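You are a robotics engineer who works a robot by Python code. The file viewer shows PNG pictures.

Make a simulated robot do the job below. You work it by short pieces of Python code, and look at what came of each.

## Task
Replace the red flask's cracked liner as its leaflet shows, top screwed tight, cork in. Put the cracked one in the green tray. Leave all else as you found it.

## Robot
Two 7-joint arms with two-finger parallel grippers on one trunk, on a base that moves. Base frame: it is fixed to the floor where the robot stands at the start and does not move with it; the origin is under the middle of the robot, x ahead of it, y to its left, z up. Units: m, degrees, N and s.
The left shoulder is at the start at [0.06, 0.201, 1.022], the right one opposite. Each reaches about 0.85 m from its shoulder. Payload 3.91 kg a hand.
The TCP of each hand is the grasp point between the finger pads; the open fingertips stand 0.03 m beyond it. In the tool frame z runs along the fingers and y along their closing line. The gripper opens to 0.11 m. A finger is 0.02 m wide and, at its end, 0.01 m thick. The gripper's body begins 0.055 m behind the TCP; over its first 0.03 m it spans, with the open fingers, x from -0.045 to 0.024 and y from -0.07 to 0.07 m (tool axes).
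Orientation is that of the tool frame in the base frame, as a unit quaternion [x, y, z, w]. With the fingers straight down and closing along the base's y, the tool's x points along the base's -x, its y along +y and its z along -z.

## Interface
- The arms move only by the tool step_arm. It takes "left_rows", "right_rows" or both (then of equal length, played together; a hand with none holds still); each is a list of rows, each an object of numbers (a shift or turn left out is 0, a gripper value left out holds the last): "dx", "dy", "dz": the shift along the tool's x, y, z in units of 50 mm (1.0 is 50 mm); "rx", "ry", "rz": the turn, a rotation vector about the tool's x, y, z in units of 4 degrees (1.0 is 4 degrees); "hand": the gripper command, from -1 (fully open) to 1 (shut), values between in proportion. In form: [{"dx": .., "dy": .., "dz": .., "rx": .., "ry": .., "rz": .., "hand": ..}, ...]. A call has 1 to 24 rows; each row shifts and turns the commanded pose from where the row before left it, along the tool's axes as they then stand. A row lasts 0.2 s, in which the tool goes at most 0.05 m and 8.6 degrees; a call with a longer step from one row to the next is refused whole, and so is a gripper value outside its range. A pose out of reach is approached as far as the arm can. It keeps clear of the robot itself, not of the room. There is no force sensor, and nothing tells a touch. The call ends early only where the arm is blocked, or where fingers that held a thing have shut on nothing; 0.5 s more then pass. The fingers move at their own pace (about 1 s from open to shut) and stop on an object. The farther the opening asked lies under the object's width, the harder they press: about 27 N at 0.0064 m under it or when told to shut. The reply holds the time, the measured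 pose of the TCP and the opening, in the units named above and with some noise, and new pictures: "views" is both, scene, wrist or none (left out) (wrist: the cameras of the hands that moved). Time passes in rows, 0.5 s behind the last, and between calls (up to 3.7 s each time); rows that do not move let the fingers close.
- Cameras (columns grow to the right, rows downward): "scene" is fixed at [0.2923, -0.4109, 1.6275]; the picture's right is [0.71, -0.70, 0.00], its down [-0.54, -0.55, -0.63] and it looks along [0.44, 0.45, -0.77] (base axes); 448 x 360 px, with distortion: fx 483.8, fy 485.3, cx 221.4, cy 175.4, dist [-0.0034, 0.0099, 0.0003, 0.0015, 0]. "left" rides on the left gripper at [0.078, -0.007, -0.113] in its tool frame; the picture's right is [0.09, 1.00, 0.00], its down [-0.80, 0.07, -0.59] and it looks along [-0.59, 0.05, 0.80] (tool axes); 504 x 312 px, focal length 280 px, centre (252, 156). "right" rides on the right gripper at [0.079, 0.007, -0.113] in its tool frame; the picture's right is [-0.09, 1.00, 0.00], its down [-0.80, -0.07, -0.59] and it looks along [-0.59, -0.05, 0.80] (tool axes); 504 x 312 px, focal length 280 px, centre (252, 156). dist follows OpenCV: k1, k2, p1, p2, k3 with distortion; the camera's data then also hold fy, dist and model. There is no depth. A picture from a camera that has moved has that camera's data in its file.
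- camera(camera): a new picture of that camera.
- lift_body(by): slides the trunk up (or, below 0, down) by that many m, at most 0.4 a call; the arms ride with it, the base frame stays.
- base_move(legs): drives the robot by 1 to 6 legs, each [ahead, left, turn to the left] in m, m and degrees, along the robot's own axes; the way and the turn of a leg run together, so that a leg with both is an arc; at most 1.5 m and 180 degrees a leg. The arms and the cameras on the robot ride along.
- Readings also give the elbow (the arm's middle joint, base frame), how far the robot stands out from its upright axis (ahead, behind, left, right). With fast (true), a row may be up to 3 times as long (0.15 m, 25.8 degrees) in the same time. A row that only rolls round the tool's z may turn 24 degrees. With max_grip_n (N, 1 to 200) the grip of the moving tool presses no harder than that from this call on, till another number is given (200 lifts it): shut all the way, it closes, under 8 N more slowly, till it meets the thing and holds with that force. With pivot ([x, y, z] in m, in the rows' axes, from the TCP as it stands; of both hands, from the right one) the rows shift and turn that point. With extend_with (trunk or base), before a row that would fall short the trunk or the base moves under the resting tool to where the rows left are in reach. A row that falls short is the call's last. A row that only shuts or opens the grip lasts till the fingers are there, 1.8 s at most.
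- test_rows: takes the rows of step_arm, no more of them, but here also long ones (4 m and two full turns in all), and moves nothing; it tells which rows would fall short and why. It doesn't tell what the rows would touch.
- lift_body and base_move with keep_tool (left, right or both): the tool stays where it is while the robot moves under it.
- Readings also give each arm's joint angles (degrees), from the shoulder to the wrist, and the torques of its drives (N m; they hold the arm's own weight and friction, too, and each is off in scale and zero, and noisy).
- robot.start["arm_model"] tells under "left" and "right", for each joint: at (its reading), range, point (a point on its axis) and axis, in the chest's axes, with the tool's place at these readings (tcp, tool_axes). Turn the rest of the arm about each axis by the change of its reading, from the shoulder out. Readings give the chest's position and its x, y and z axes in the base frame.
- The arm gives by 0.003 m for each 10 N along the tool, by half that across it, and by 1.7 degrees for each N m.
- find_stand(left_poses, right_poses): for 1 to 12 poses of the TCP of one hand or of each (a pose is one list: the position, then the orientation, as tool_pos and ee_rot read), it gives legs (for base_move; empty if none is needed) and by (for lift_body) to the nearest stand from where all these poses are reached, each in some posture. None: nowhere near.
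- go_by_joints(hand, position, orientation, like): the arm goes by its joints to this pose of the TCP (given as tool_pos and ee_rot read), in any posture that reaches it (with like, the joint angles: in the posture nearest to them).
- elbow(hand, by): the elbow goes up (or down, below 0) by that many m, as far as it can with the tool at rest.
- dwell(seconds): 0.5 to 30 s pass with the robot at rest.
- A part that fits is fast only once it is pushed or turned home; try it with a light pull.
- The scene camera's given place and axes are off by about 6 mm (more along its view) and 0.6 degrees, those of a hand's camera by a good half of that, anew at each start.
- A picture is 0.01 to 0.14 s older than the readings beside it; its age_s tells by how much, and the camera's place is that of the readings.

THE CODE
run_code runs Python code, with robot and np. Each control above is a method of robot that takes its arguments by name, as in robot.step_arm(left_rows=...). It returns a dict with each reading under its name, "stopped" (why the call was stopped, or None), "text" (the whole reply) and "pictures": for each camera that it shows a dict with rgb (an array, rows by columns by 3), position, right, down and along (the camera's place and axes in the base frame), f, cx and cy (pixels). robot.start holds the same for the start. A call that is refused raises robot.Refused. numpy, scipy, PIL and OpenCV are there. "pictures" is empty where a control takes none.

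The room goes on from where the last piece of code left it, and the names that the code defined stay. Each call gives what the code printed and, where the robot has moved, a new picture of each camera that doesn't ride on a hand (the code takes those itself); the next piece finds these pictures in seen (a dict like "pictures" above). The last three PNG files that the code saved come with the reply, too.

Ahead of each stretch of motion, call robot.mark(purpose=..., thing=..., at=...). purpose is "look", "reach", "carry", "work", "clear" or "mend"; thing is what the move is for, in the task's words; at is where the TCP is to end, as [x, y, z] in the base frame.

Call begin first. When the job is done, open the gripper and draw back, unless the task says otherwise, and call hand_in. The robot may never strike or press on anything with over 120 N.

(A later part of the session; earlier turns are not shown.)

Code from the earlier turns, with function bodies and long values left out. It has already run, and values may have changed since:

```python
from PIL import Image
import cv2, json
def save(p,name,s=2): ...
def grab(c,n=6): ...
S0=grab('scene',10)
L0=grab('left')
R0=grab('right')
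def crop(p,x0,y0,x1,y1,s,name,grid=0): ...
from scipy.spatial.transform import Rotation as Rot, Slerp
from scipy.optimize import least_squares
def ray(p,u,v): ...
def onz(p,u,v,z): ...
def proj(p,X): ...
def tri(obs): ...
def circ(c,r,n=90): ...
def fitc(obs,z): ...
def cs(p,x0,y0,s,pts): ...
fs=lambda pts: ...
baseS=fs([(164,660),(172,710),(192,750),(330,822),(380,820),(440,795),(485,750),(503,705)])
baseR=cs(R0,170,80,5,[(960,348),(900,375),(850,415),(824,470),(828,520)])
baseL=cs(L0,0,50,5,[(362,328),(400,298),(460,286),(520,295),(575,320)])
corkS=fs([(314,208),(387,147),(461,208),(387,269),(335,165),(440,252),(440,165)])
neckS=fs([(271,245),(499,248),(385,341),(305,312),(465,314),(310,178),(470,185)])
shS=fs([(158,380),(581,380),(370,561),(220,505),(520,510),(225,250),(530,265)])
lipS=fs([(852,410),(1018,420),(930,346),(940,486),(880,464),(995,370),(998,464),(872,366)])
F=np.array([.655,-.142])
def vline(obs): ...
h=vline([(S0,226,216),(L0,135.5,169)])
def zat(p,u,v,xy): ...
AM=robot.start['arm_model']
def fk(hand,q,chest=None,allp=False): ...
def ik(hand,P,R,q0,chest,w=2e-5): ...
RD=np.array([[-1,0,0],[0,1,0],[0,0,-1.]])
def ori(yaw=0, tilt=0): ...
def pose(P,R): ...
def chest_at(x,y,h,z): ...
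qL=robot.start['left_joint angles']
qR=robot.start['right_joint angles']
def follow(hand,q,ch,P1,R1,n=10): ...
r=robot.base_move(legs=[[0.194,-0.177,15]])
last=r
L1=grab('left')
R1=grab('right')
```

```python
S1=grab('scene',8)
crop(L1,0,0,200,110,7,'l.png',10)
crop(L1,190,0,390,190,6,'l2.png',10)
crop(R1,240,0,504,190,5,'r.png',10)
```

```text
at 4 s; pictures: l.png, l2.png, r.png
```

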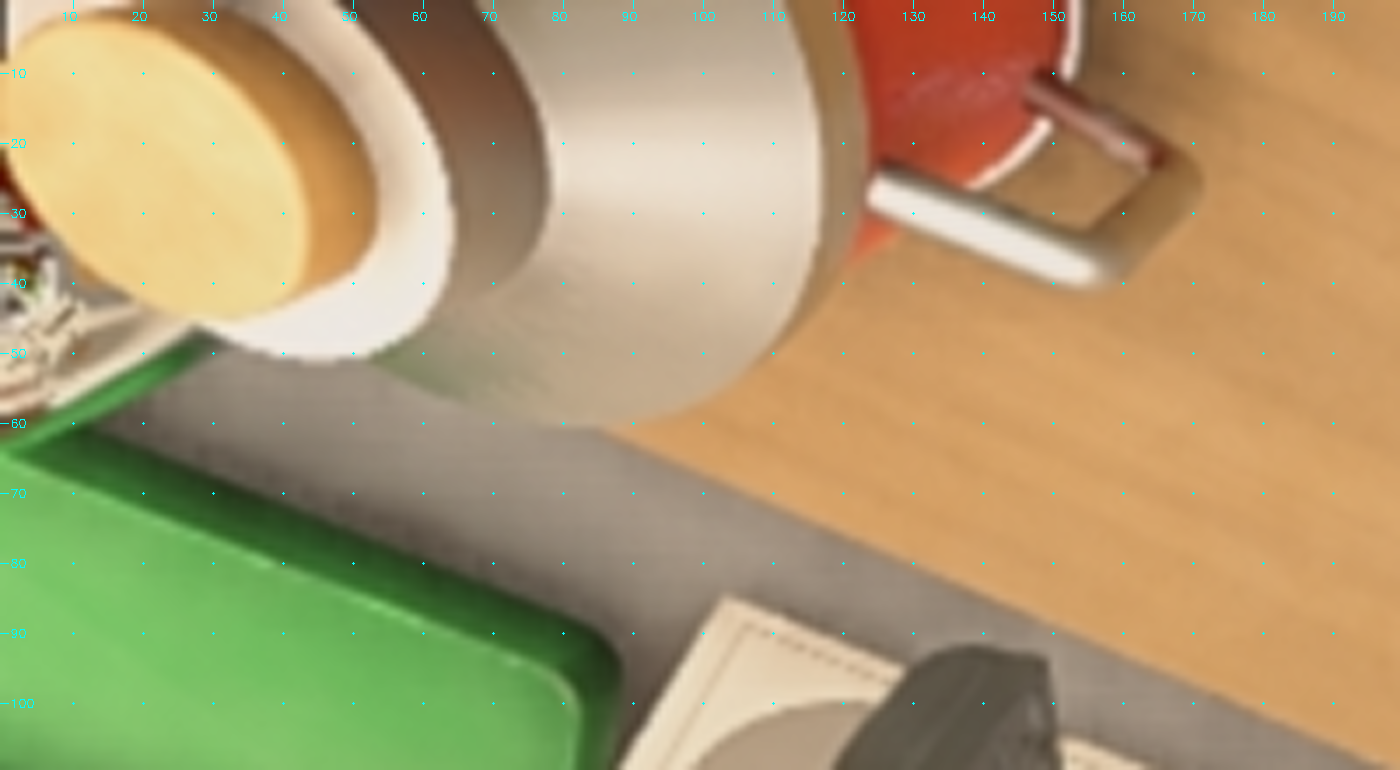

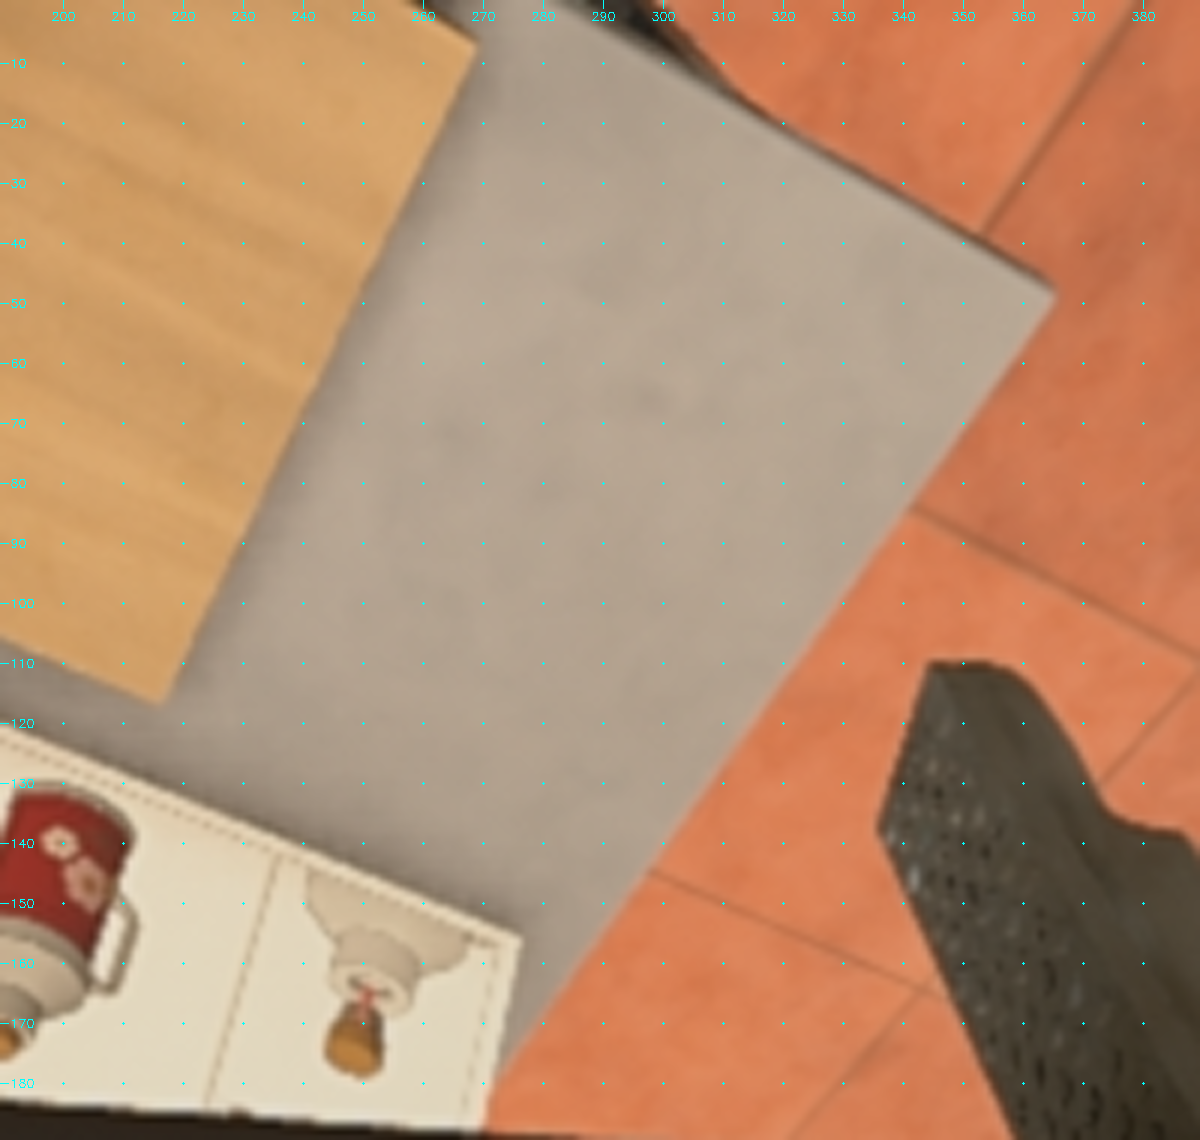

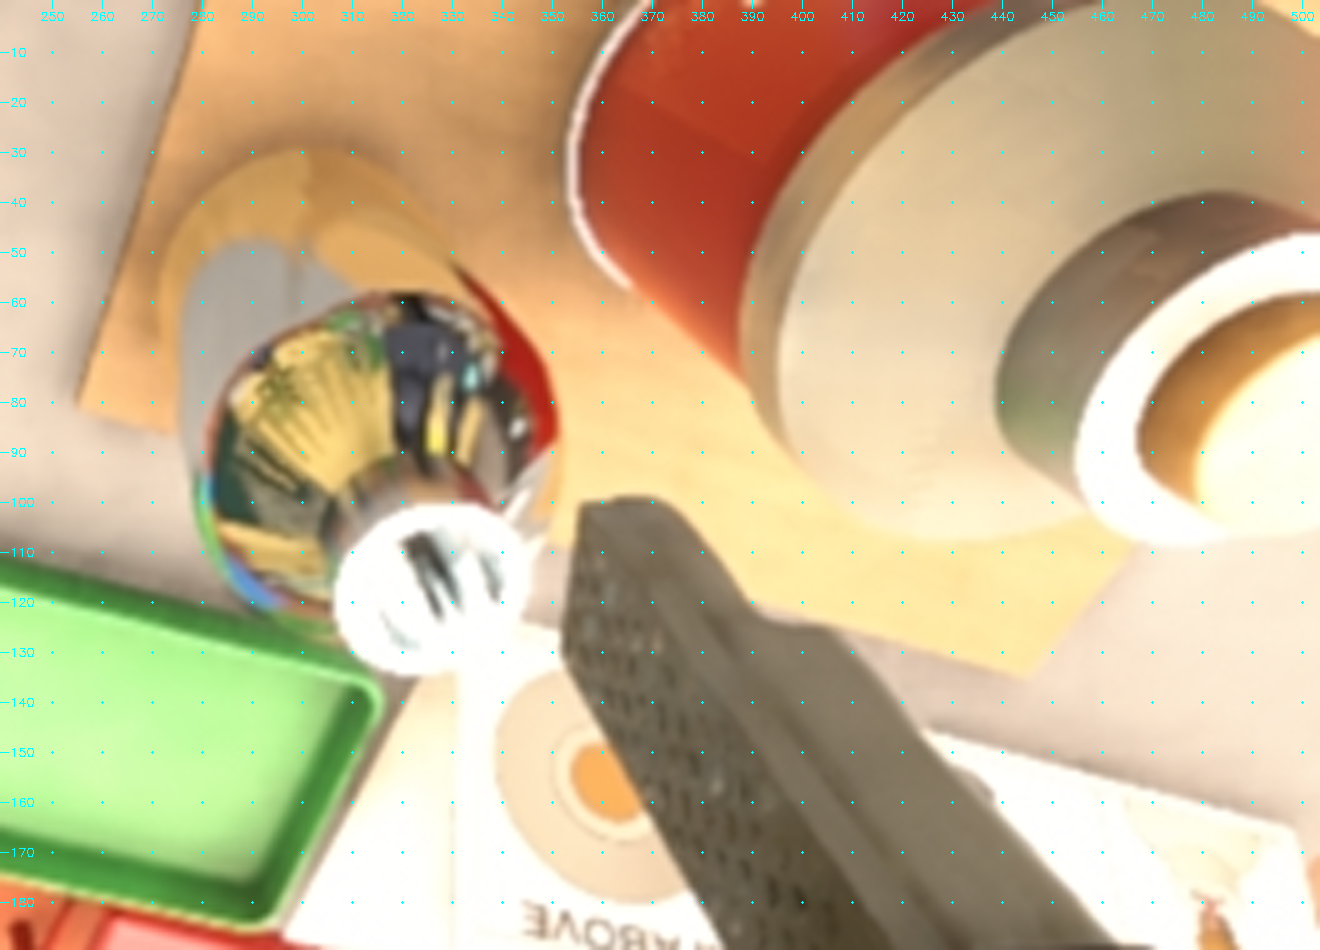

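```python
for p,c in [(S0,'scene'),(S1,'scene'),(L0,'left'),(L1,'left'),(R0,'right'),(R1,'right')]: p['cam']=c
_g=grab
def grab(c,n=6):
    p=_g(c,n); p['cam']=c; return p
CORR={c:np.zeros(6) for c in ['scene','left','right']}
def cor(p,C=None):
    c=(C or CORR)[p['cam']]; M=np.c_[p['right'],p['down'],p['along']]
    U,_,Vt=np.linalg.svd(M); M=U@Vt
    q=dict(p); q['position']=p['position']+M@c[:3]; M2=M@Rot.from_rotvec(c[3:]).as_matrix()
    q['right'],q['down'],q['along']=M2.T; return q
def rawdir(p,uv):
    M=np.c_[p['right'],p['down'],p['along']]
    return np.array([np.linalg.solve(M,ray(p,u,v)) for u,v in uv])
l1=lambda pts:cs(L1,0,0,7,pts); l2=lambda pts:cs(L1,190,0,6,pts); r1=lambda pts:cs(R1,240,0,5,pts)
PAR=dict(Fx=.655,Fy=-.142,Nx=.728,Ny=-.271,zb=.752,zt=.748,
 zbase=.76,rbase=.056,zcork=1.01,rcork=.0195,zneck=.995,rneck=.03,rcork2=.018,zneck0=.97,zsh=.93,rsh=.06,zsk=.915,zlip=.975,rlip=.0215)
PTS={ # name:(xyz keys, obs)
 'bNL':('zb',[(S0,149.5,228.8),(L0,236.3,108.8)]+l2([(481,44)])),
 'bFL':('zb',[(S0,238,173.5)]+l2([(162,708)])+r1([(1029,680)])),
 'bFR':('zb',[(S0,375.8,304.5)]+r1([(77,410)])),
 'tNL':('zt',[(S0,95.5,177.8)]+l2([(1060,292)])),
 'lfL':(None,[(S0,205,126.8)]+l2([(523,938)])+r1([(1294,829)])),
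 'lfR':(None,[(S0,324,234.7)]+l1([(724,594)])),
 'fl1':(None,[(S0,251.5,292.4),(R0,361.8,174.3)]),
 'fl2':(None,[(S0,234.8,276.3),(L0,75,131.7)]),
}
CIR=[(('Fx','Fy','zbase','rbase'),baseS+baseR+baseL+l1([(1074,10),(1070,65),(1035,140),(985,180)])+r1([(640,5),(592,70),(572,150),(585,235),(625,283)])),
 (('Fx','Fy','zcork','rcork'),corkS+l1([(90,20),(180,50),(260,125),(308,230),(290,295),(225,320),(130,283),(45,200),(5,110),(25,45)])+r1([(1195,470),(1210,415),(1260,362),(1315,336)])),
 (('Fx','Fy','zneck','rneck'),neckS+l1([(340,10),(410,95),(453,210),(440,300),(385,350),(320,362),(240,348)])+r1([(1310,233),(1230,250),(1150,310),(1090,395),(1076,460),(1110,525),(1180,546)])),
 (('Fx','Fy','zneck','rcork2'),l1([(270,25),(340,95),(377,190),(362,258)])+r1([(1300,294),(1230,310),(1170,360),(1137,430),(1155,480)])),
 (('Fx','Fy','zneck0','rneck'),l1([(480,10),(530,85),(551,170),(535,250)])+r1([(1220,191),(1130,215),(1050,280),(1000,360),(1005,440)])+fs([(290,355),(330,390),(385,402),(440,386),(475,350)])),
 (('Fx','Fy','zsh','rsh'),shS+l1([(788,10),(815,100),(821,200),(795,310),(700,403),(600,428)])+r1([(1080,10),(980,55),(880,145),(800,270),(778,370),(800,460),(880,528),(960,541),(1050,527)])),
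 (('Fx','Fy','zsk','rsh'),l1([(845,10),(866,100),(868,170)])+r1([(935,8),(850,75),(775,180),(741,280),(740,340)])+fs([(230,555),(300,592),(370,603),(450,588),(510,553)])),
 (('Nx','Ny','zlip','rlip'),lipS+r1([(334,605),(355,548),(400,514),(455,502),(505,522),(360,658),(410,675)])),
]
def addpts():
    for n,(zk,obs) in PTS.items():
        if n+'x' not in PAR:
            X=tri(obs)[0] if len(obs)>1 else onz(*obs[0],PAR[zk]); PAR[n+'x'],PAR[n+'y']=X[:2]
            if zk is None: PAR[n+'z']=X[2]
EXTRA=[]
def bundle(verbose=True):
    addpts(); keys=list(PAR); cams=list(CORR)
    views={}
    def grp(obs):
        g={}
        for p,u,v in obs: views[id(p)]=p; g.setdefault(id(p),[]).append((u,v))
        return [(i,rawdir(views[i],uv)) for i,uv in g.items()]
    gp={n:grp(o) for n,(zk,o) in PTS.items()}; gc=[grp(o) for k,o in CIR]
    vids=[i for i in views if views[i]['cam']!='scene']
    def res(x,det=False):
        P=dict(zip(keys,x)); o=len(keys); C={c:x[o+6*i:o+6+6*i] for i,c in enumerate(cams)}; o+=18
        D={i:x[o+6*j:o+6*j+6] for j,i in enumerate(vids)}
        V={}
        for i,p in views.items():
            q=cor(p,{p['cam']:C[p['cam']]+D.get(i,0)}); V[i]=(q['position'],np.c_[q['right'],q['down'],q['along']],p['f'])
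        out=[];names=[]
        for n,(zk,_) in PTS.items():
            X=np.array([P[n+'x'],P[n+'y'],P[zk or n+'z']])
            for i,d in gp[n]:
                pos,M,f=V[i]; Y=(X-pos)@M; out.append((f*(Y[:2]/Y[2]-d[:,:2]/d[:,2:])).ravel()/.5); names.append((n,views[i]['cam']))
        for (k,_),g in zip(CIR,gc):
            cx,cy,cz,r=[P[a] if isinstance(a,str) else a(P) for a in k]
            for i,d in g:
                pos,M,f=V[i]; dd=d@M.T; t=(cz-pos[2])/dd[:,2]; X=pos+dd*t[:,None]
                e=X[:,:2]-[cx,cy]; rr=np.linalg.norm(e,axis=1); nrm=np.c_[e/rr[:,None],0*rr]; tan=np.c_[-nrm[:,1],nrm[:,0],0*rr]
                w=np.cross(dd,tan); w/=np.linalg.norm(w,axis=1)[:,None]
                out.append((rr-r)*np.abs((w*nrm).sum(1))/t*f/.6); names.append((k[2] if isinstance(k[2],str) else k[0],views[i]['cam']))
        for c in cams:
            s=(.006,.0105) if c=='scene' else (.003,.006); out.append(np.r_[C[c][:3]/s[0],C[c][3:]/s[1]]); names.append(('prior',c))
        for i in vids:
            s=(1e-5,1e-5) if views[i].get('tool') else (.0005,.0012); out.append(np.r_[D[i][:3]/s[0],D[i][3:]/s[1]]); names.append(('view',views[i]['cam']))
        for e in EXTRA: out.append(np.atleast_1d(e(P))); names.append(('extra',''))
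        return list(zip(names,out)) if det else np.concatenate(out)
    x0=np.r_[[PAR[k] for k in keys],np.concatenate([CORR[c] for c in cams]),np.zeros(6*len(vids))]
    s=least_squares(res,x0,loss='soft_l1',f_scale=2,x_scale=.002)
    cov=np.linalg.pinv(s.jac.T@s.jac); sd=np.sqrt(np.diag(cov))
    for j,k in enumerate(keys): PAR[k]=s.x[j]
    for i,c in enumerate(cams): CORR[c]=s.x[len(keys)+6*i:len(keys)+6+6*i]
    if verbose:
        print('  '.join('%s %.4f(%.1f)'%(k,PAR[k],sd[j]*1e3) for j,k in enumerate(keys))); print(CORR)
        print('big res',[(n,round(float(np.abs(r).max()),1)) for n,r in res(s.x,True) if np.abs(r).max()>1.8])
bundle()
def overlay(p,curves,x0,y0,x1,y1,s,name):
    q=cor(p); im=cv2.resize(p['rgb'][y0:y1,x0:x1],None,fx=s,fy=s,interpolation=cv2.INTER_CUBIC)
    for c in curves:
        for u,v in proj(q,c):
            cv2.circle(im,(int(round((u-x0+.5)*s-.5)),int(round((v-y0+.5)*s-.5))),1,(0,255,255),-1)
    Image.fromarray(im).save(name)
c1=cor(L1);c0=cor(L0);cS=cor(S0)
print(tri([(cS,226,214.5),(c1,)+l1([(1085,262)])[0][1:]]))
print(tri([(c0,143,155),(c1,)+l1([(1175,172)])[0][1:]]))
print([onz(c1,*o[1:],.893) for o in l1([(880,187),(1085,262)])])
print([onz(c1,*o[1:],.81) for o in l1([(1035,88),(1175,172)])])
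```

```text
Fx 0.6548(2.2)  Fy -0.1435(2.2)  Nx 0.7300(2.9)  Ny -0.2725(2.7)  zb 0.7463(3.7)  zt 0.7352(7.2)  zbase 0.7615(3.3)  rbase 0.0559(0.5)  zcork 1.0134(2.5)  rcork 0.0191(0.3)  zneck 0.9970(2.6)  rneck 0.0301(0.3)  rcork2 0.0195(0.4)  zneck0 0.9686(2.7)  zsh 0.9355(2.8)  rsh 0.0597(0.3)  zsk 0.9104(2.9)  zlip 0.9758(4.4)  rlip 0.0214(0.3)  bNLx 0.5881(2.3)  bNLy 0.1055(2.1)  bFLx 0.8373(2.8)  bFLy 0.0782(2.5)  bFRx 0.7891(2.9)  bFRy -0.3386(2.7)  tNLx 0.5915(2.7)  tNLy 0.3147(4.4)  lfLx 0.8938(3.6)  lfLy 0.2513(3.4)  lfLz 0.7400(5.1)  lfRx 0.8462(3.2)  lfRy -0.1694(2.6)  lfRz 0.7436(4.3)  fl1x 0.6092(3.0)  fl1y -0.1725(2.6)  fl1z 0.8151(4.4)  fl2x 0.6004(2.3)  fl2y -0.1376(2.3)  fl2z 0.8416(3.2)
{'scene': array([-0.0002,  0.0031, -0.0035,  0.0051,  0.0046,  0.0014]), 'left': array([ 0.0002,  0.0011, -0.0021, -0.0008,  0.0039, -0.0026]), 'right': array([ 0.0009, -0.0006,  0.0028,  0.0035, -0.0008,  0.0033])}
big res [(('zsk', 'right'), 3.8)]
(array([ 0.6656, -0.0504,  0.8808]), [array([ 0.2754, -0.2091]), array([ 0.2033, -0.4094])])
(array([ 0.662 , -0.0515,  0.8092]), [array([1.0227, 0.3668]), array([-0.9398, -0.8199])])
[array([ 0.662 , -0.0878,  0.893 ]), array([ 0.6622, -0.0478,  0.893 ])]
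[array([ 0.6558, -0.083 ,  0.81  ]), array([ 0.6625, -0.0497,  0.81  ])]
at 4 s; pictures: none, as the robot has not moved
```

```python
def two(p,boxes,s,name):
    ims=[]
    for b in boxes:
        crop(p,*b,s,'/tmp/_t.png',10); ims.append(np.array(Image.open('/tmp/_t.png')))
    Image.fromarray(np.hstack(ims)).save(name)
two(R1,[(115,100,180,200),(340,90,405,190)],10,'r.png')
two(L1,[(105,80,170,180),(325,100,390,200)],10,'l.png')
```

```text
at 4 s; pictures: r.png, _t.png, l.png
```

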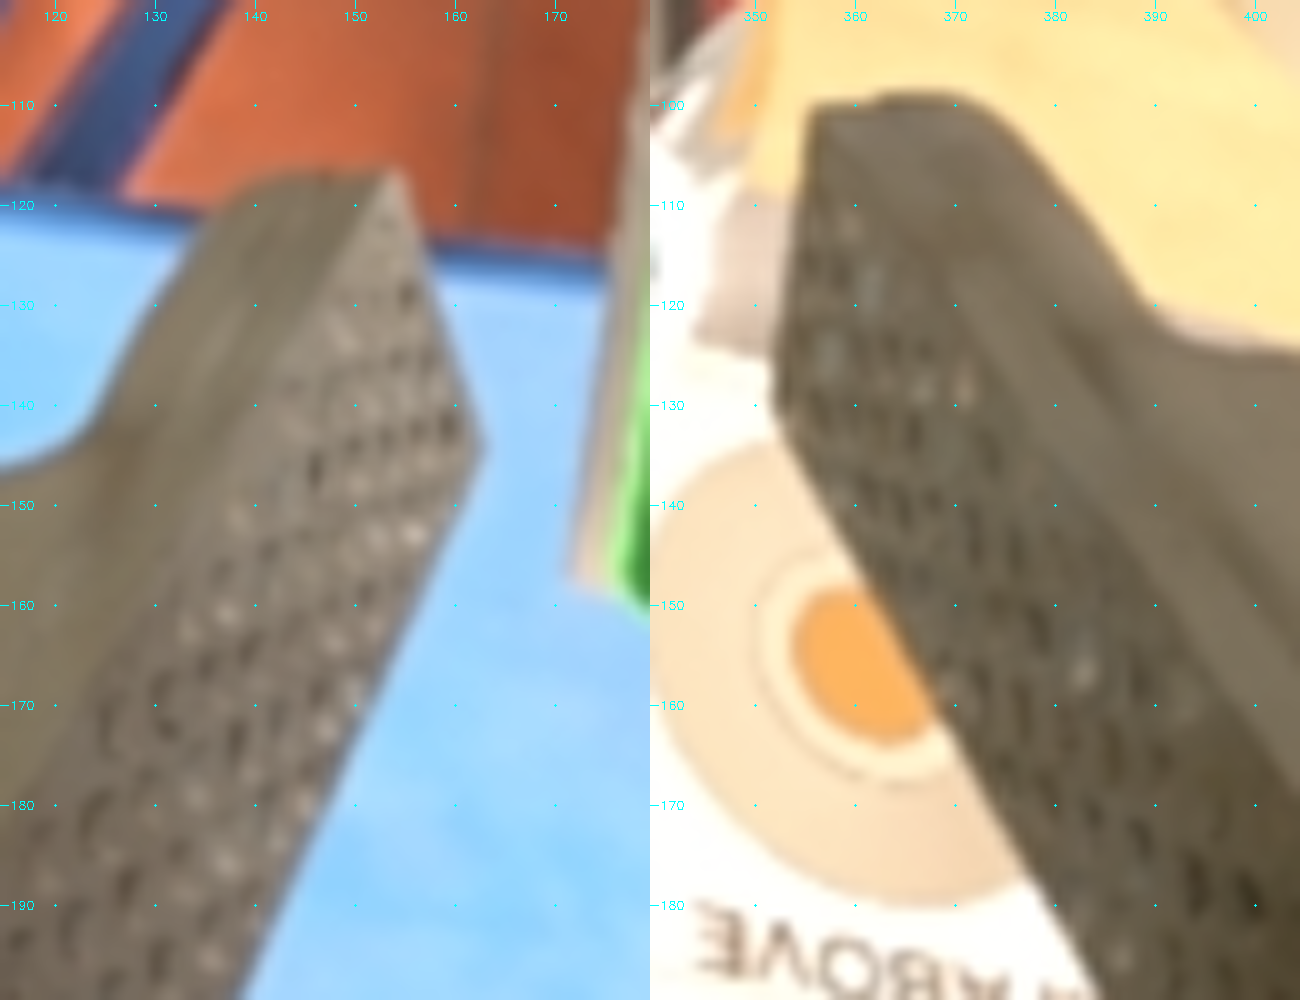

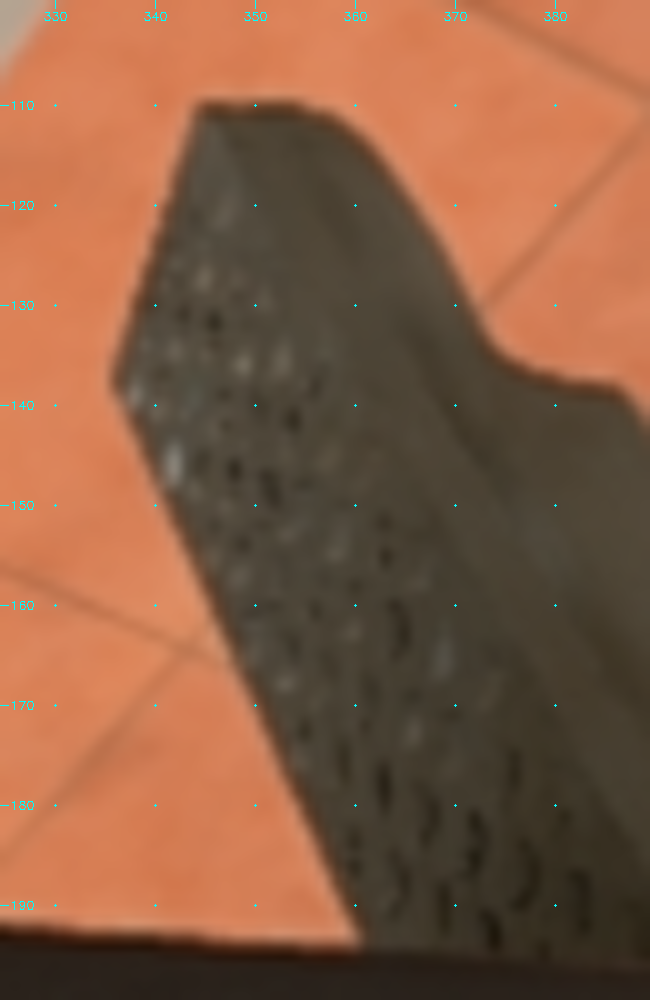

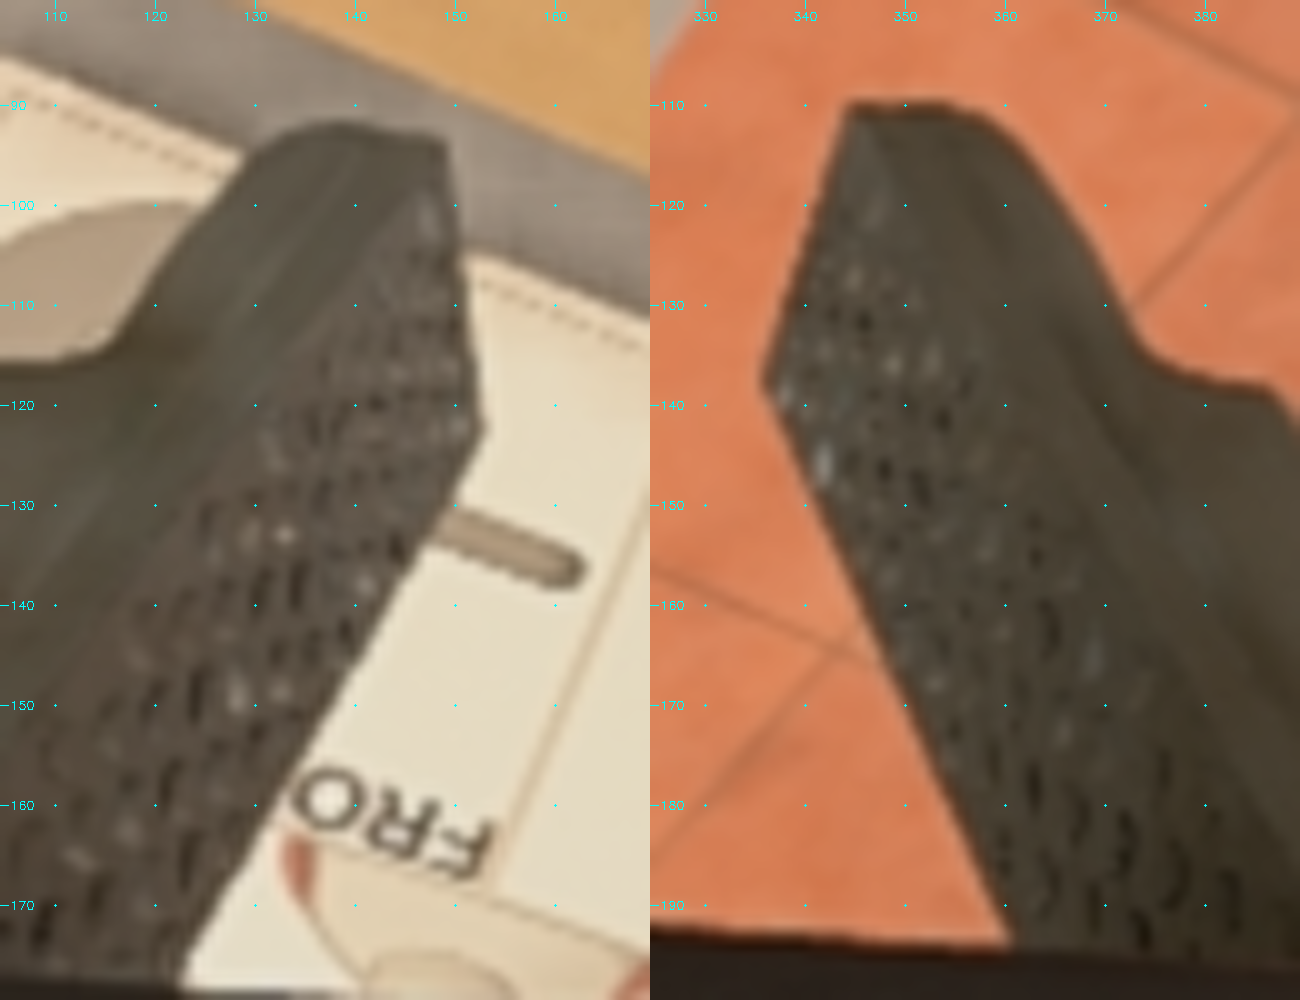

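```python
def meas(h,r=None):
    r=r or last; return np.array(r[h+'_tool_pos']),Rot.from_quat(r[h+'_ee_rot']).as_matrix()
CMD={h:list(meas(h)) for h in ['left','right']}
GRIP={'left':.11,'right':.11}
hv=lambda w:float(np.clip(1-2*w/.11,-1,1))
def plan(h,wps,v=.035,w=7.5,blend=.03,n=None,start=None):
    """wps: list of (P,R or None). smooth path -> list of poses"""
    P0,R0_=start or CMD[h]; Ps=[np.array(P0,float)];Rs=[R0_]
    for P_,R_ in wps: Ps.append(np.array(P_,float)); Rs.append(Rs[-1] if R_ is None else R_)
    T=[0]
    for i in range(1,len(Ps)):
        T.append(T[-1]+max(np.linalg.norm(Ps[i]-Ps[i-1])/v,np.degrees(Rot.from_matrix(Rs[i]@Rs[i-1].T).magnitude())/w,1e-3))
    T=np.array(T);Ps=np.array(Ps);sl=Slerp(T,Rot.from_matrix(Rs))
    lin=lambda t:np.array([np.interp(t,T,Ps[:,k]) for k in range(3)])
    def pos(t):
        for i in range(1,len(T)-1):
            b=min(blend/v,(T[i]-T[i-1])/2,(T[i+1]-T[i])/2)
            if abs(t-T[i])<b:
                s=(t-T[i]+b)/(2*b); return (1-s)**2*lin(T[i]-b)+2*s*(1-s)*Ps[i]+s*s*lin(T[i]+b)
        return lin(t)
    def prof(n):
        i=np.arange(n); return np.minimum(1,np.minimum((i+1)*.38,(n-i)*.33))
    if n is None:
        n=1
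        while prof(n).sum()<T[-1]: n+=1
    pr=prof(n); ts=np.minimum(np.cumsum(pr)/pr.sum()*T[-1],T[-1])
    return [(pos(t),sl(t).as_matrix()) for t in ts]
def torows(h,poses,grips=None):
    P0,R0_=CMD[h]; rows=[]
    for i,(P_,R_) in enumerate(poses):
        d=R0_.T@(P_-P0)/.05; a=np.degrees(Rot.from_matrix(R0_.T@R_).as_rotvec())/4
        row={k:round(float(x),5) for k,x in zip(['dx','dy','dz','rx','ry','rz'],np.r_[d,a]) if abs(x)>2e-5}
        if grips and grips.get(i) is not None: row['hand']=hv(grips[i])
        if not row: row={'dx':0.0}
        rows.append(row); P0,R0_=P_,R_
    return rows
LOG=[]
def report(r,hs):
    for h in hs:
        P_,R_=meas(h,r); print(h,'t',r['time_s'],'pos',P_,'err mm',((P_-CMD[h][0])*1e3).round(1),'rot',np.degrees(Rot.from_matrix(R_@CMD[h][1].T).as_rotvec()).round(2),'open',r[h+'_opening'],'\n    q',r[h+'_joint angles'],'tq',r[h+'_joint torques'])
    if r['stopped']: print('STOPPED',r['stopped']); print(r['text'])
def play(left=None,right=None,lg=None,rg=None,quiet=False,**kw):
    global last
    pl={h:p for h,p in [('left',left),('right',right)] if p}; g={'left':lg or {},'right':rg or {}}
    n=max(len(p) for p in pl.values())
    for h in pl: pl[h]=pl[h]+[pl[h][-1]]*(n-len(pl[h]))
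    for a in range(0,n,24):
        args={h+'_rows':torows(h,pl[h][a:a+24],{i-a:x for i,x in g[h].items()}) for h in pl}
        r=robot.step_arm(**args,**kw); last=r
        for h in pl: CMD[h]=list(pl[h][a:a+24][-1])
        LOG.append((r,{h:list(CMD[h]) for h in CMD}))
        if not quiet or r['stopped']: report(r,pl)
        if r['stopped']:
            for h in pl: CMD[h]=list(meas(h))
            raise RuntimeError('stopped')
    return r
def grip(h,w,**kw):
    return play(**{h:[tuple(CMD[h])],h[0]+'g':{0:w}},**kw)
Fp=lambda z:np.array([PAR['Fx'],PAR['Fy'],z])
hd=np.array([np.cos(np.radians(84)),np.sin(np.radians(84)),0])
pL=plan('left',[(Fp(.885)+hd*.155,ori(84,90))],w=8)
pR=plan('right',[(Fp(1.075),ori(15))],n=len(pL))
print(len(pL),robot.test_rows(left_rows=torows('left',pL),right_rows=torows('right',pR))['text'])
robot.mark(purpose='reach',thing="red flask's handle (left hand) and cork (right hand)",at=list(map(float,pL[-1][0])))
r=play(left=pL,right=pR,lg={6:.05},rg={6:.08},views='wrist')
MOUNT={}
for h in ['left','right']:
    p=r['pictures'][h];P_,R_=meas(h); MOUNT[h]=dict(p,position=R_.T@(p['position']-P_),right=R_.T@p['right'],down=R_.T@p['down'],along=R_.T@p['along'],cam=h,tool=True)
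    print({k:v for k,v in MOUNT[h].items() if k!='rgb'})
L2=grab('left');R2=grab('right');save(L2,'l.png');save(R2,'r.png')
```

```text
16 every row is in reach
left t 8.3 pos [0.6709 0.0115 0.8849] err mm [-0.1  0.9 -0.1] rot [ 0.   -0.    0.38] open 0.0503 
    q [14.4, 82.0, 3.8, 63.9, 48.2, 90.2, 36.3] tq [-6.1, -16.79, 3.73, -1.94, 0.64, 1.01, -0.04]
right t 8.3 pos [ 0.6554 -0.1435  1.075 ] err mm [0.6 0.  0. ] rot [-0.14  0.21  0.06] open 0.0798 
    q [-18.2, 25.7, 4.1, 101.2, -22.9, 63.1, 34.3] tq [-4.77, -11.19, 2.59, -4.71, 0.02, 0.0, 0.15]
{'position': array([ 0.0785, -0.0084, -0.1149]), 'right': array([ 0.0883,  0.9961, -0.0024]), 'down': array([-0.8021,  0.0697, -0.593 ]), 'along': array([-0.5906,  0.0543,  0.8052]), 'f': 279.6, 'cx': 252.0, 'cy': 156.0, 'age_s': 0.036, 'cam': 'left', 'tool': True}
{'position': array([ 0.0786,  0.0075, -0.1139]), 'right': array([-0.0885,  0.9961, -0.0004]), 'down': array([-0.8008, -0.0713, -0.5948]), 'along': array([-0.5924, -0.0523,  0.8039]), 'f': 279.6, 'cx': 252.0, 'cy': 156.0, 'age_s': 0.03, 'cam': 'right', 'tool': True}
at 8 s; pictures: scene, l.png, r.png
```

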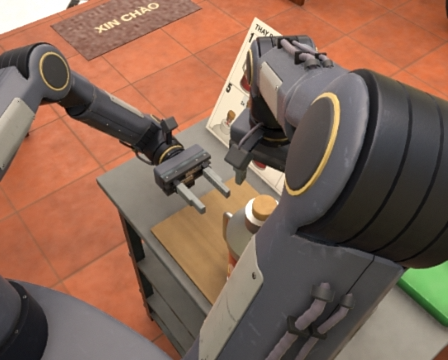

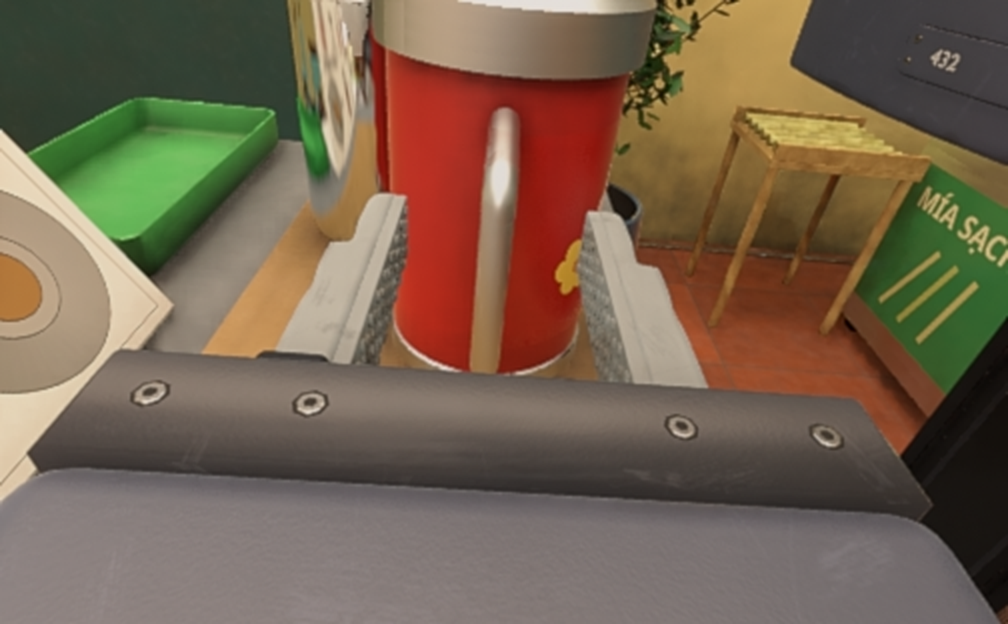

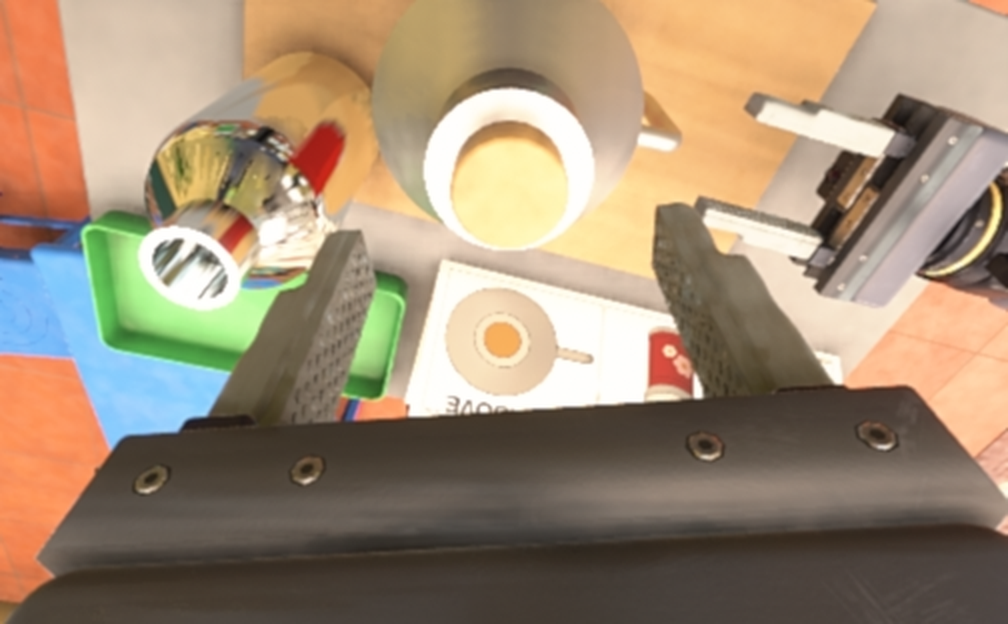

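```python
for i in range(3):
    p=robot.camera(camera='right')['pictures']['right']; print(p['position'],p['along'])
print(r['pictures']['right']['position'],r['pictures']['right']['along'])
for h,ps in [('left',[(L0,robot.start)]),('right',[(R0,robot.start)])]:
    for p,rr in ps:
        P_,R_=meas(h,rr); print(R_.T@(p['position']-P_),R_.T@p['along'],R_.T@p['right'])
crop(R2,60,0,350,170,5,'r.png',10)
crop(L2,140,0,350,200,6,'l.png',10)
```

```text
[ 0.578  -0.1564  1.1892] [ 0.5827  0.1014 -0.8063]
[ 0.578  -0.1564  1.1892] [ 0.5827  0.1014 -0.8063]
[ 0.578  -0.1564  1.1892] [ 0.5827  0.1014 -0.8063]
[ 0.578  -0.1564  1.1892] [ 0.5827  0.1014 -0.8063]
[ 0.0781 -0.0054 -0.1136] [-0.5916  0.0496  0.8047] [0.0869 0.9962 0.0025]
[ 0.0796  0.005  -0.1133] [-0.5929 -0.0535  0.8035] [-0.0879  0.9961  0.0015]
at 8 s; pictures: r.png, l.png
```

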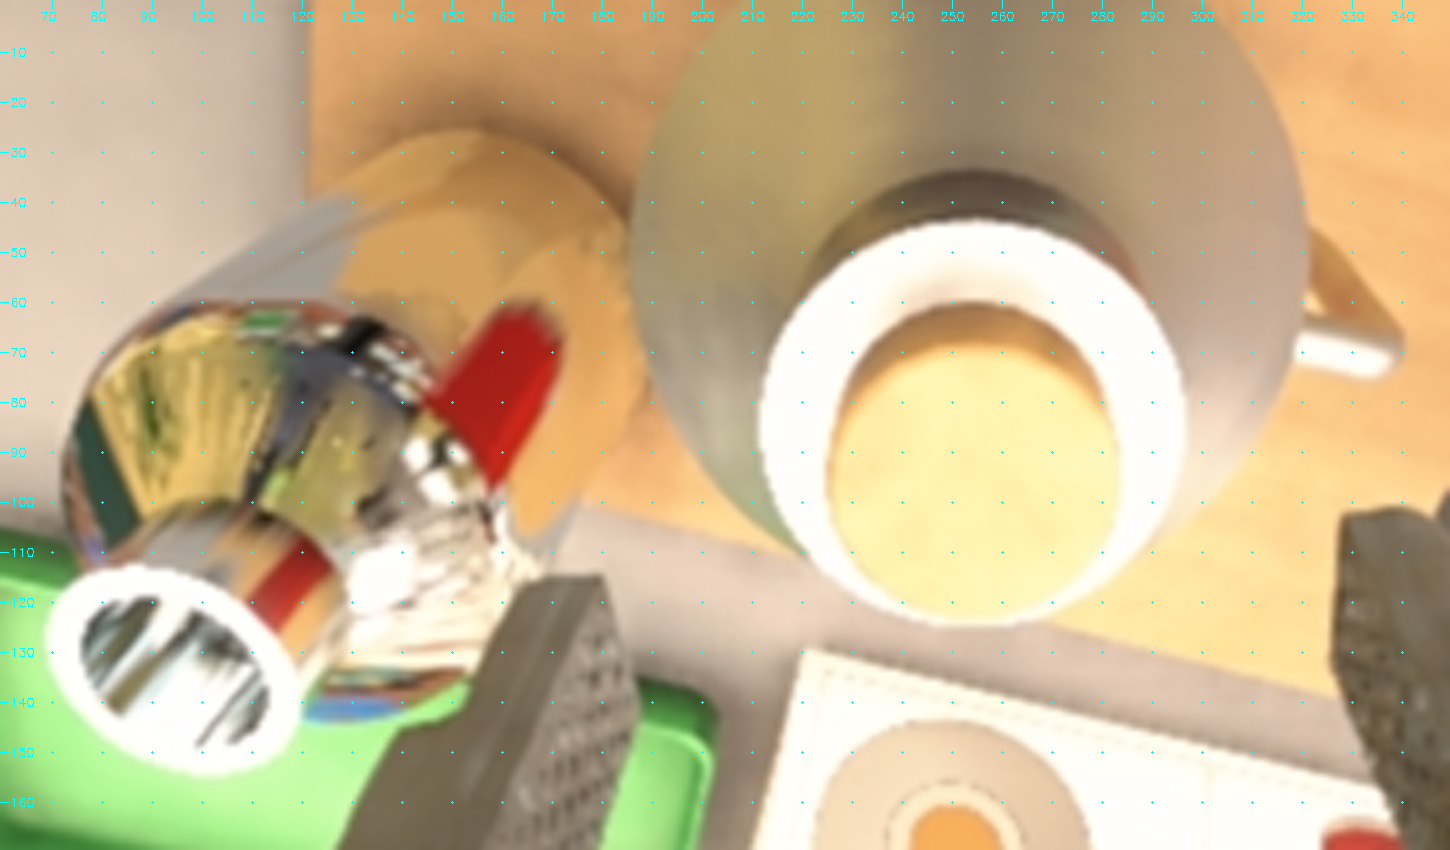

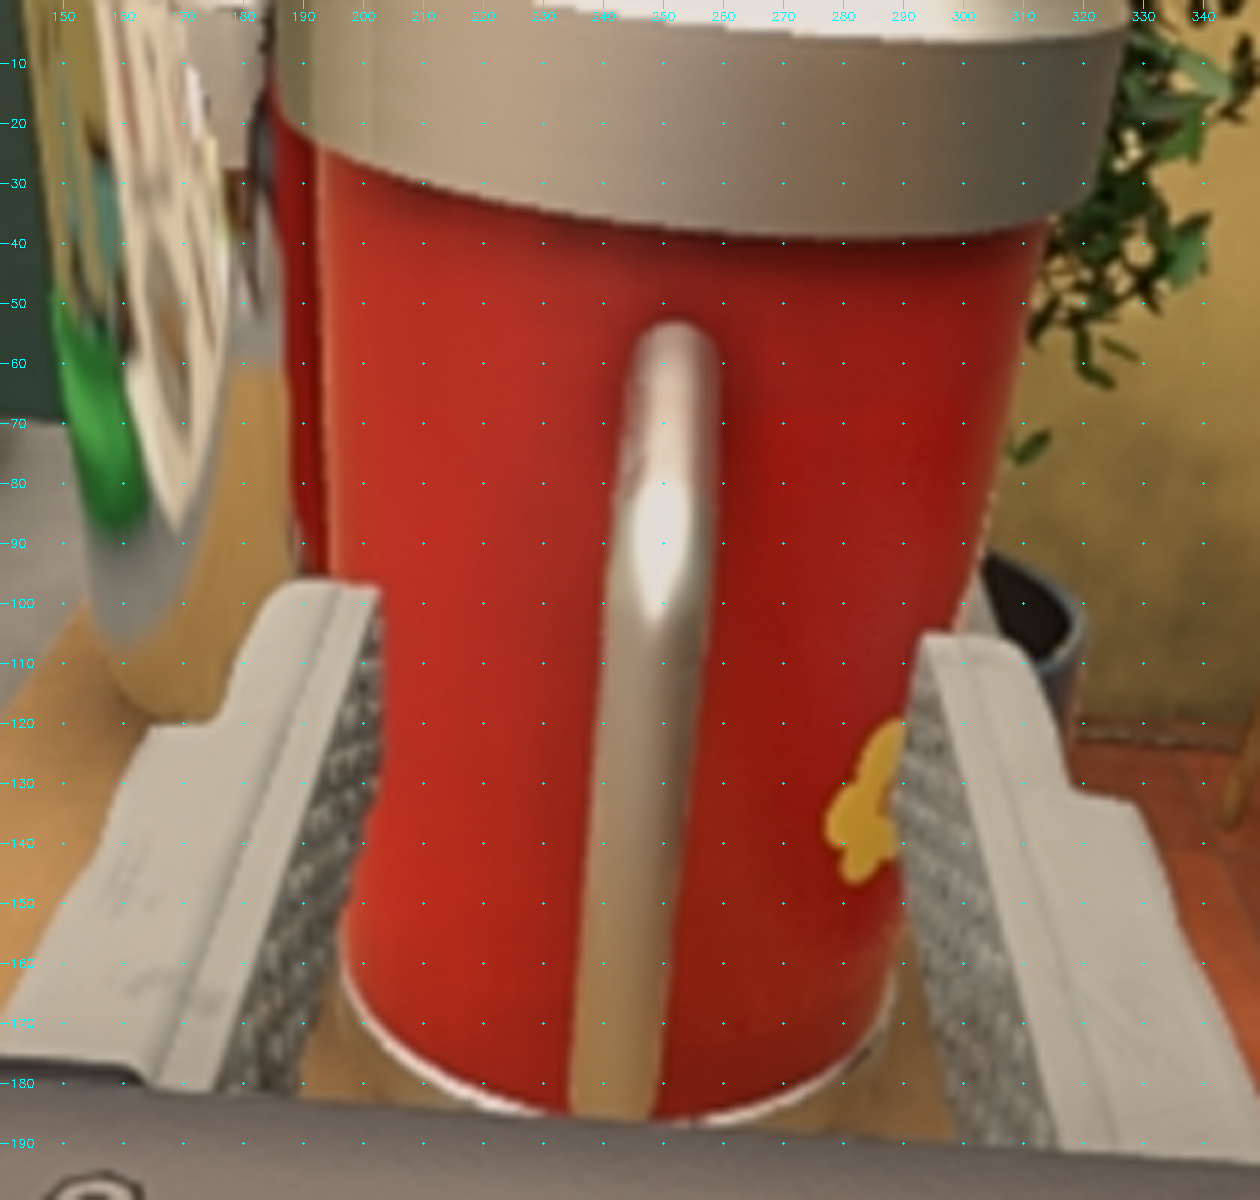

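```python
for h,s in [('left',-1),('right',1)]:
    MOUNT[h].update(position=np.array([.0785,.0069*s,-.1134]),right=np.array([-.0877*s,.9961,0]),down=np.array([-.8015,-.0705*s,-.594]),along=np.array([-.5917,-.052*s,.8045]))
def fuse(p,rr):
    h=p['cam'];P_,R_=meas(h,rr);m=MOUNT[h]
    p['position']=.3*p['position']+.7*(P_+R_@m['position'])
    for k in ['right','down','along']: p[k]=.5*p[k]+.5*R_@m[k]
    p['tp']=(P_,R_)
    return p
for p,rr in [(L0,robot.start),(R0,robot.start),(L2,last),(R2,last)]: fuse(p,rr)
rb={'left_tool_pos':[0.5955,0.0725,1.1931],'left_ee_rot':[-0.13,0.991,-0.001,-0.001],'right_tool_pos':[0.6744,-0.3651,1.1394],'right_ee_rot':[-0.13,0.991,0.002,-0.002]}
fuse(L1,rb);fuse(R1,rb)
def grab(c,n=4):
    p=_g(c,n); p['cam']=c
    return p if c=='scene' else fuse(p,last)
r2=lambda pts:cs(R2,60,0,5,pts); ll2=lambda pts:cs(L2,140,0,6,pts)
CIR[0][1].extend(ll2([(348,990),(385,1045),(450,1087),(520,1111),(720,1120),(800,1097),(865,1045)]))
CIR[1][1].extend(r2([(827,490),(850,412),(905,358),(975,340),(1050,358),(1105,415),(1121,480),(1098,560),(1040,607),(900,603),(845,555)]))
CIR[2][1].extend(r2([(760,420),(790,325),(870,247),(975,220),(1080,243),(1160,320),(1187,420),(1160,525),(1090,596),(860,596),(790,525)]))
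CIR[3][1].extend(r2([(860,360),(910,317),(975,301),(1040,315),(1090,357)]))
CIR[4][1].extend(r2([(835,235),(900,186),(972,170),(1050,185),(1110,230)]))
CIR[5][1].extend(r2([(718,10),(660,110),(630,250),(650,390),(720,495),(1225,15),(1285,115),(1310,240),(1290,370),(1230,470)]))
CIR[6][1].extend(ll2([(300,135),(400,178),(550,214),(700,234),(850,240),(980,233),(1070,210)]))
CIR[5][1].extend(ll2([(600,14),(750,33),(900,41),(1030,40),(1100,33)]))
CIR[7][1].extend(r2([(46,635),(70,583),(130,565),(210,583),(275,635),(302,700),(280,752),(210,776),(130,755),(68,700)]))
PTS['lfR'][1].extend(r2([(808,645)]))
TIPS={'right':[((1,-1,.1098),(154.2,116.3)),((-1,-1,.1098),(163.2,144.2)),((1,1,.1098),(355.6,99.8)),((-1,1,.1098),(351.6,130.2)),
   ((1,-1,.0798),r2([(602,575)])[0][1:]),((-1,-1,.0798),r2([(642,712)])[0][1:]),((1,1,.0798),r2([(1341,513)])[0][1:]),((-1,1,.0798),r2([(1329,665)])[0][1:])],
 'left':[((1,-1,.1101),(148.9,93.2)),((-1,-1,.1101),(153.1,122.6)),((1,1,.1101),(344.2,109.7)),((-1,1,.1101),(335.3,137.7)),
   ((1,-1,.0503),ll2([(381,587)])[0][1:]),((1,1,.0503),ll2([(922,633)])[0][1:])]}
PAR['tipw']=.0095; PAR['tipz']=.03
def tipres(P,C):
    out=[]
    for h in TIPS:
        q=cor(MOUNT[h],C)
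        for (sx,sy,w),uv in TIPS[h]: out.append((proj(q,[sx*P['tipw'],sy*w/2,P['tipz']])[0]-uv)/.7)
    return np.r_[np.concatenate(out),(P['tipz']-.03)/.0007]
import inspect
def bundle(verbose=True,show=None):
    addpts(); keys=list(PAR); cams=list(CORR)
    views={}
    def grp(obs):
        g={}
        for p,u,v in obs: views[id(p)]=p; g.setdefault(id(p),[]).append((u,v))
        return [(i,rawdir(views[i],uv)) for i,uv in g.items()]
    gp={n:grp(o) for n,(zk,o) in PTS.items()}; gc=[grp(o) for k,o in CIR]
    vids=[i for i in views if views[i]['cam']!='scene']
    def res(x,det=False):
        P=dict(zip(keys,x)); o=len(keys); C={c:x[o+6*i:o+6+6*i] for i,c in enumerate(cams)}; o+=18
        D={i:x[o+6*j:o+6*j+6] for j,i in enumerate(vids)}
        V={}
        for i,p in views.items():
            q=cor(p,{p['cam']:C[p['cam']]+D.get(i,0)}); V[i]=(q['position'],np.c_[q['right'],q['down'],q['along']],p['f'])
        out=[];names=[]
        for n,(zk,_) in PTS.items():
            X=np.array([P[n+'x'],P[n+'y'],P[zk or n+'z']])
            for i,d in gp[n]:
                pos,M,f=V[i]; Y=(X-pos)@M; out.append((f*(Y[:2]/Y[2]-d[:,:2]/d[:,2:])).ravel()/.5); names.append((n,views[i]['cam']))
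        for (k,_),g in zip(CIR,gc):
            cx,cy,cz,r=[P[a] if isinstance(a,str) else a(P) for a in k]
            for i,d in g:
                pos,M,f=V[i]; dd=d@M.T; t=(cz-pos[2])/dd[:,2]; X=pos+dd*t[:,None]
                e=X[:,:2]-[cx,cy]; rr=np.linalg.norm(e,axis=1); nrm=np.c_[e/rr[:,None],0*rr]; tan=np.c_[-nrm[:,1],nrm[:,0],0*rr]
                # nearest circle point to the ray, iterated (also good at grazing views)
                Q=np.array([cx,cy,cz])+r*np.c_[np.cos(ANG),np.sin(ANG),0*ANG]-pos; Qn=Q/np.linalg.norm(Q,axis=1)[:,None]
                j=(dd@Qn.T).argmax(1); w=np.cross(Qn[j],Qn[(j+1)%len(ANG)]-Qn[j-1]); w/=np.linalg.norm(w,axis=1)[:,None]
                out.append((w*dd).sum(1)*f/.6); names.append((k[2] if isinstance(k[2],str) else k[0],views[i]['cam']))
        for c in cams:
            s=(.006,.0105) if c=='scene' else (.003,.006); out.append(np.r_[C[c][:3]/s[0],C[c][3:]/s[1]]); names.append(('prior',c))
        for i in vids:
            s=(.0006,.002); out.append(np.r_[D[i][:3]/s[0],D[i][3:]/s[1]]); names.append(('view',views[i]['cam']))
        out.append(tipres(P,C)); names.append(('tips',''))
        for e in EXTRA: out.append(np.atleast_1d(e(P))); names.append(('extra',''))
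        return list(zip(names,out)) if det else np.concatenate(out)
    x0=np.r_[[PAR[k] for k in keys],np.concatenate([CORR[c] for c in cams]),np.zeros(6*len(vids))]
    s=least_squares(res,x0,loss='soft_l1',f_scale=2,x_scale=.002,max_nfev=25)
    cov=np.linalg.pinv(s.jac.T@s.jac); sd=np.sqrt(np.diag(cov))
    for j,k in enumerate(keys): PAR[k]=s.x[j]
    for i,c in enumerate(cams): CORR[c]=s.x[len(keys)+6*i:len(keys)+6+6*i]
    if verbose:
        print('  '.join('%s %.4f(%.1f)'%(k,PAR[k],sd[j]*1e3) for j,k in enumerate(keys))); print(CORR)
        print('big res',[(n,round(float(np.abs(r).max()),1)) for n,r in res(s.x,True) if np.abs(r).max()>1.8])
ANG=np.arange(720)*np.pi/360
bundle()
cL=cor(L2);cR=cor(R2);c1=cor(L1)
print(tri([(c1,)+l1([(1085,262)])[0][1:],(cL,250,90),(cR,)+r2([(1378,352)])[0][1:]]))
print(tri([(c1,)+l1([(882,186)])[0][1:],(cL,252,58)]))
print(vline([(cL,246,140),(c1,)+l1([(1140,215)])[0][1:],(cor(L0),135.5,169)]))
```

```text
Fx 0.6545(0.5)  Fy -0.1435(0.5)  Nx 0.7302(0.7)  Ny -0.2724(0.7)  zb 0.7481(2.0)  zt 0.7388(6.0)  zbase 0.7613(1.1)  rbase 0.0557(0.4)  zcork 1.0122(0.7)  rcork 0.0195(0.1)  zneck 0.9957(0.7)  rneck 0.0300(0.1)  rcork2 0.0196(0.2)  zneck0 0.9675(0.9)  zsh 0.9336(0.7)  rsh 0.0600(0.2)  zsk 0.9116(0.7)  zlip 0.9735(1.0)  rlip 0.0215(0.2)  bNLx 0.5874(1.1)  bNLy 0.1053(1.0)  bFLx 0.8358(1.6)  bFLy 0.0779(1.4)  bFRx 0.7875(1.5)  bFRy -0.3380(1.1)  tNLx 0.5906(1.7)  tNLy 0.3124(3.7)  lfLx 0.8907(2.4)  lfLy 0.2488(2.5)  lfLz 0.7446(3.2)  lfRx 0.8437(2.0)  lfRy -0.1689(1.1)  lfRz 0.7454(2.9)  fl1x 0.6090(2.2)  fl1y -0.1723(1.5)  fl1z 0.8146(3.5)  fl2x 0.6002(1.1)  fl2y -0.1374(0.9)  fl2z 0.8416(1.7)  tipw 0.0094(0.1)  tipz 0.0291(0.7)
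{'scene': array([ 0.0004,  0.0063, -0.0027,  0.0082,  0.0037,  0.0021]), 'left': array([ 0.0029,  0.0018, -0.0014, -0.0007,  0.0002, -0.0033]), 'right': array([-0.0018, -0.0027,  0.0044,  0.0013,  0.0024,  0.0033])}
big res [(('zneck0', 'right'), 1.9), (('zsh', 'right'), 2.1), (('zsk', 'right'), 4.8)]
(array([ 0.6642, -0.0504,  0.8861]), [array([-1.2352, -0.2301]), array([-0.672 ,  1.1607]), array([ 1.4472, -0.2036])])
(array([ 0.6598, -0.0854,  0.8974]), [array([-0.069 ,  0.1372]), array([0.24  , 0.1386])])
[ 0.6635 -0.0512]
at 8 s; pictures: none, as the robot has not moved
```

```python
HL=np.array([.6641,-.048,.881])
robot.mark(purpose='reach',thing="red flask's handle (left hand) and cork (right hand)",at=list(map(float,HL)))
pL=plan('left',[(HL,ori(84,90))],v=.02)
pR=plan('right',[(Fp(1.0285),None)],n=len(pL))
play(left=pL,right=pR,lg={1:.03},rg={1:.056})
play(left=[tuple(CMD['left'])],right=[tuple(CMD['right'])],lg={0:0},rg={0:0})
L3=grab('left');R3=grab('right');save(L3,'l.png');save(R3,'r.png')
```

```text
left t 9.8 pos [ 0.6647 -0.0472  0.8845] err mm [0.6 0.8 3.5] rot [-0.05  0.06  0.21] open 0.0301 
    q [10.6, 82.5, 6.2, 70.1, 50.7, 82.5, 33.7] tq [-5.34, -16.57, 4.28, -1.81, 0.66, 1.13, -0.03]
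right t 9.8 pos [ 0.6538 -0.1448  1.0262] err mm [-0.7 -1.3 -2.3] rot [-0.45 -0.06 -0.07] open 0.056 
    q [-17.5, 29.9, 2.5, 105.2, -25.4, 54.9, 36.3] tq [-3.76, -10.9, 2.06, -4.32, 0.0, 0.05, 0.07]
left t 10.5 pos [ 0.6646 -0.0476  0.8849] err mm [0.5 0.4 3.9] rot [-0.11  0.12  0.16] open 0.0118 
    q [10.5, 82.5, 6.2, 70.2, 50.6, 82.5, 33.8] tq [-5.56, -16.48, 4.29, -2.36, 0.83, 0.86, 0.01]
right t 10.5 pos [ 0.6537 -0.1443  1.0262] err mm [-0.8 -0.8 -2.3] rot [-0.23 -0.03  0.06] open 0.0384 
    q [-17.4, 29.9, 2.5, 105.1, -25.2, 54.9, 36.1] tq [-4.54, -11.61, 2.27, -5.11, -0.24, 0.19, 0.15]
at 11 s; pictures: scene, l.png, r.png
```

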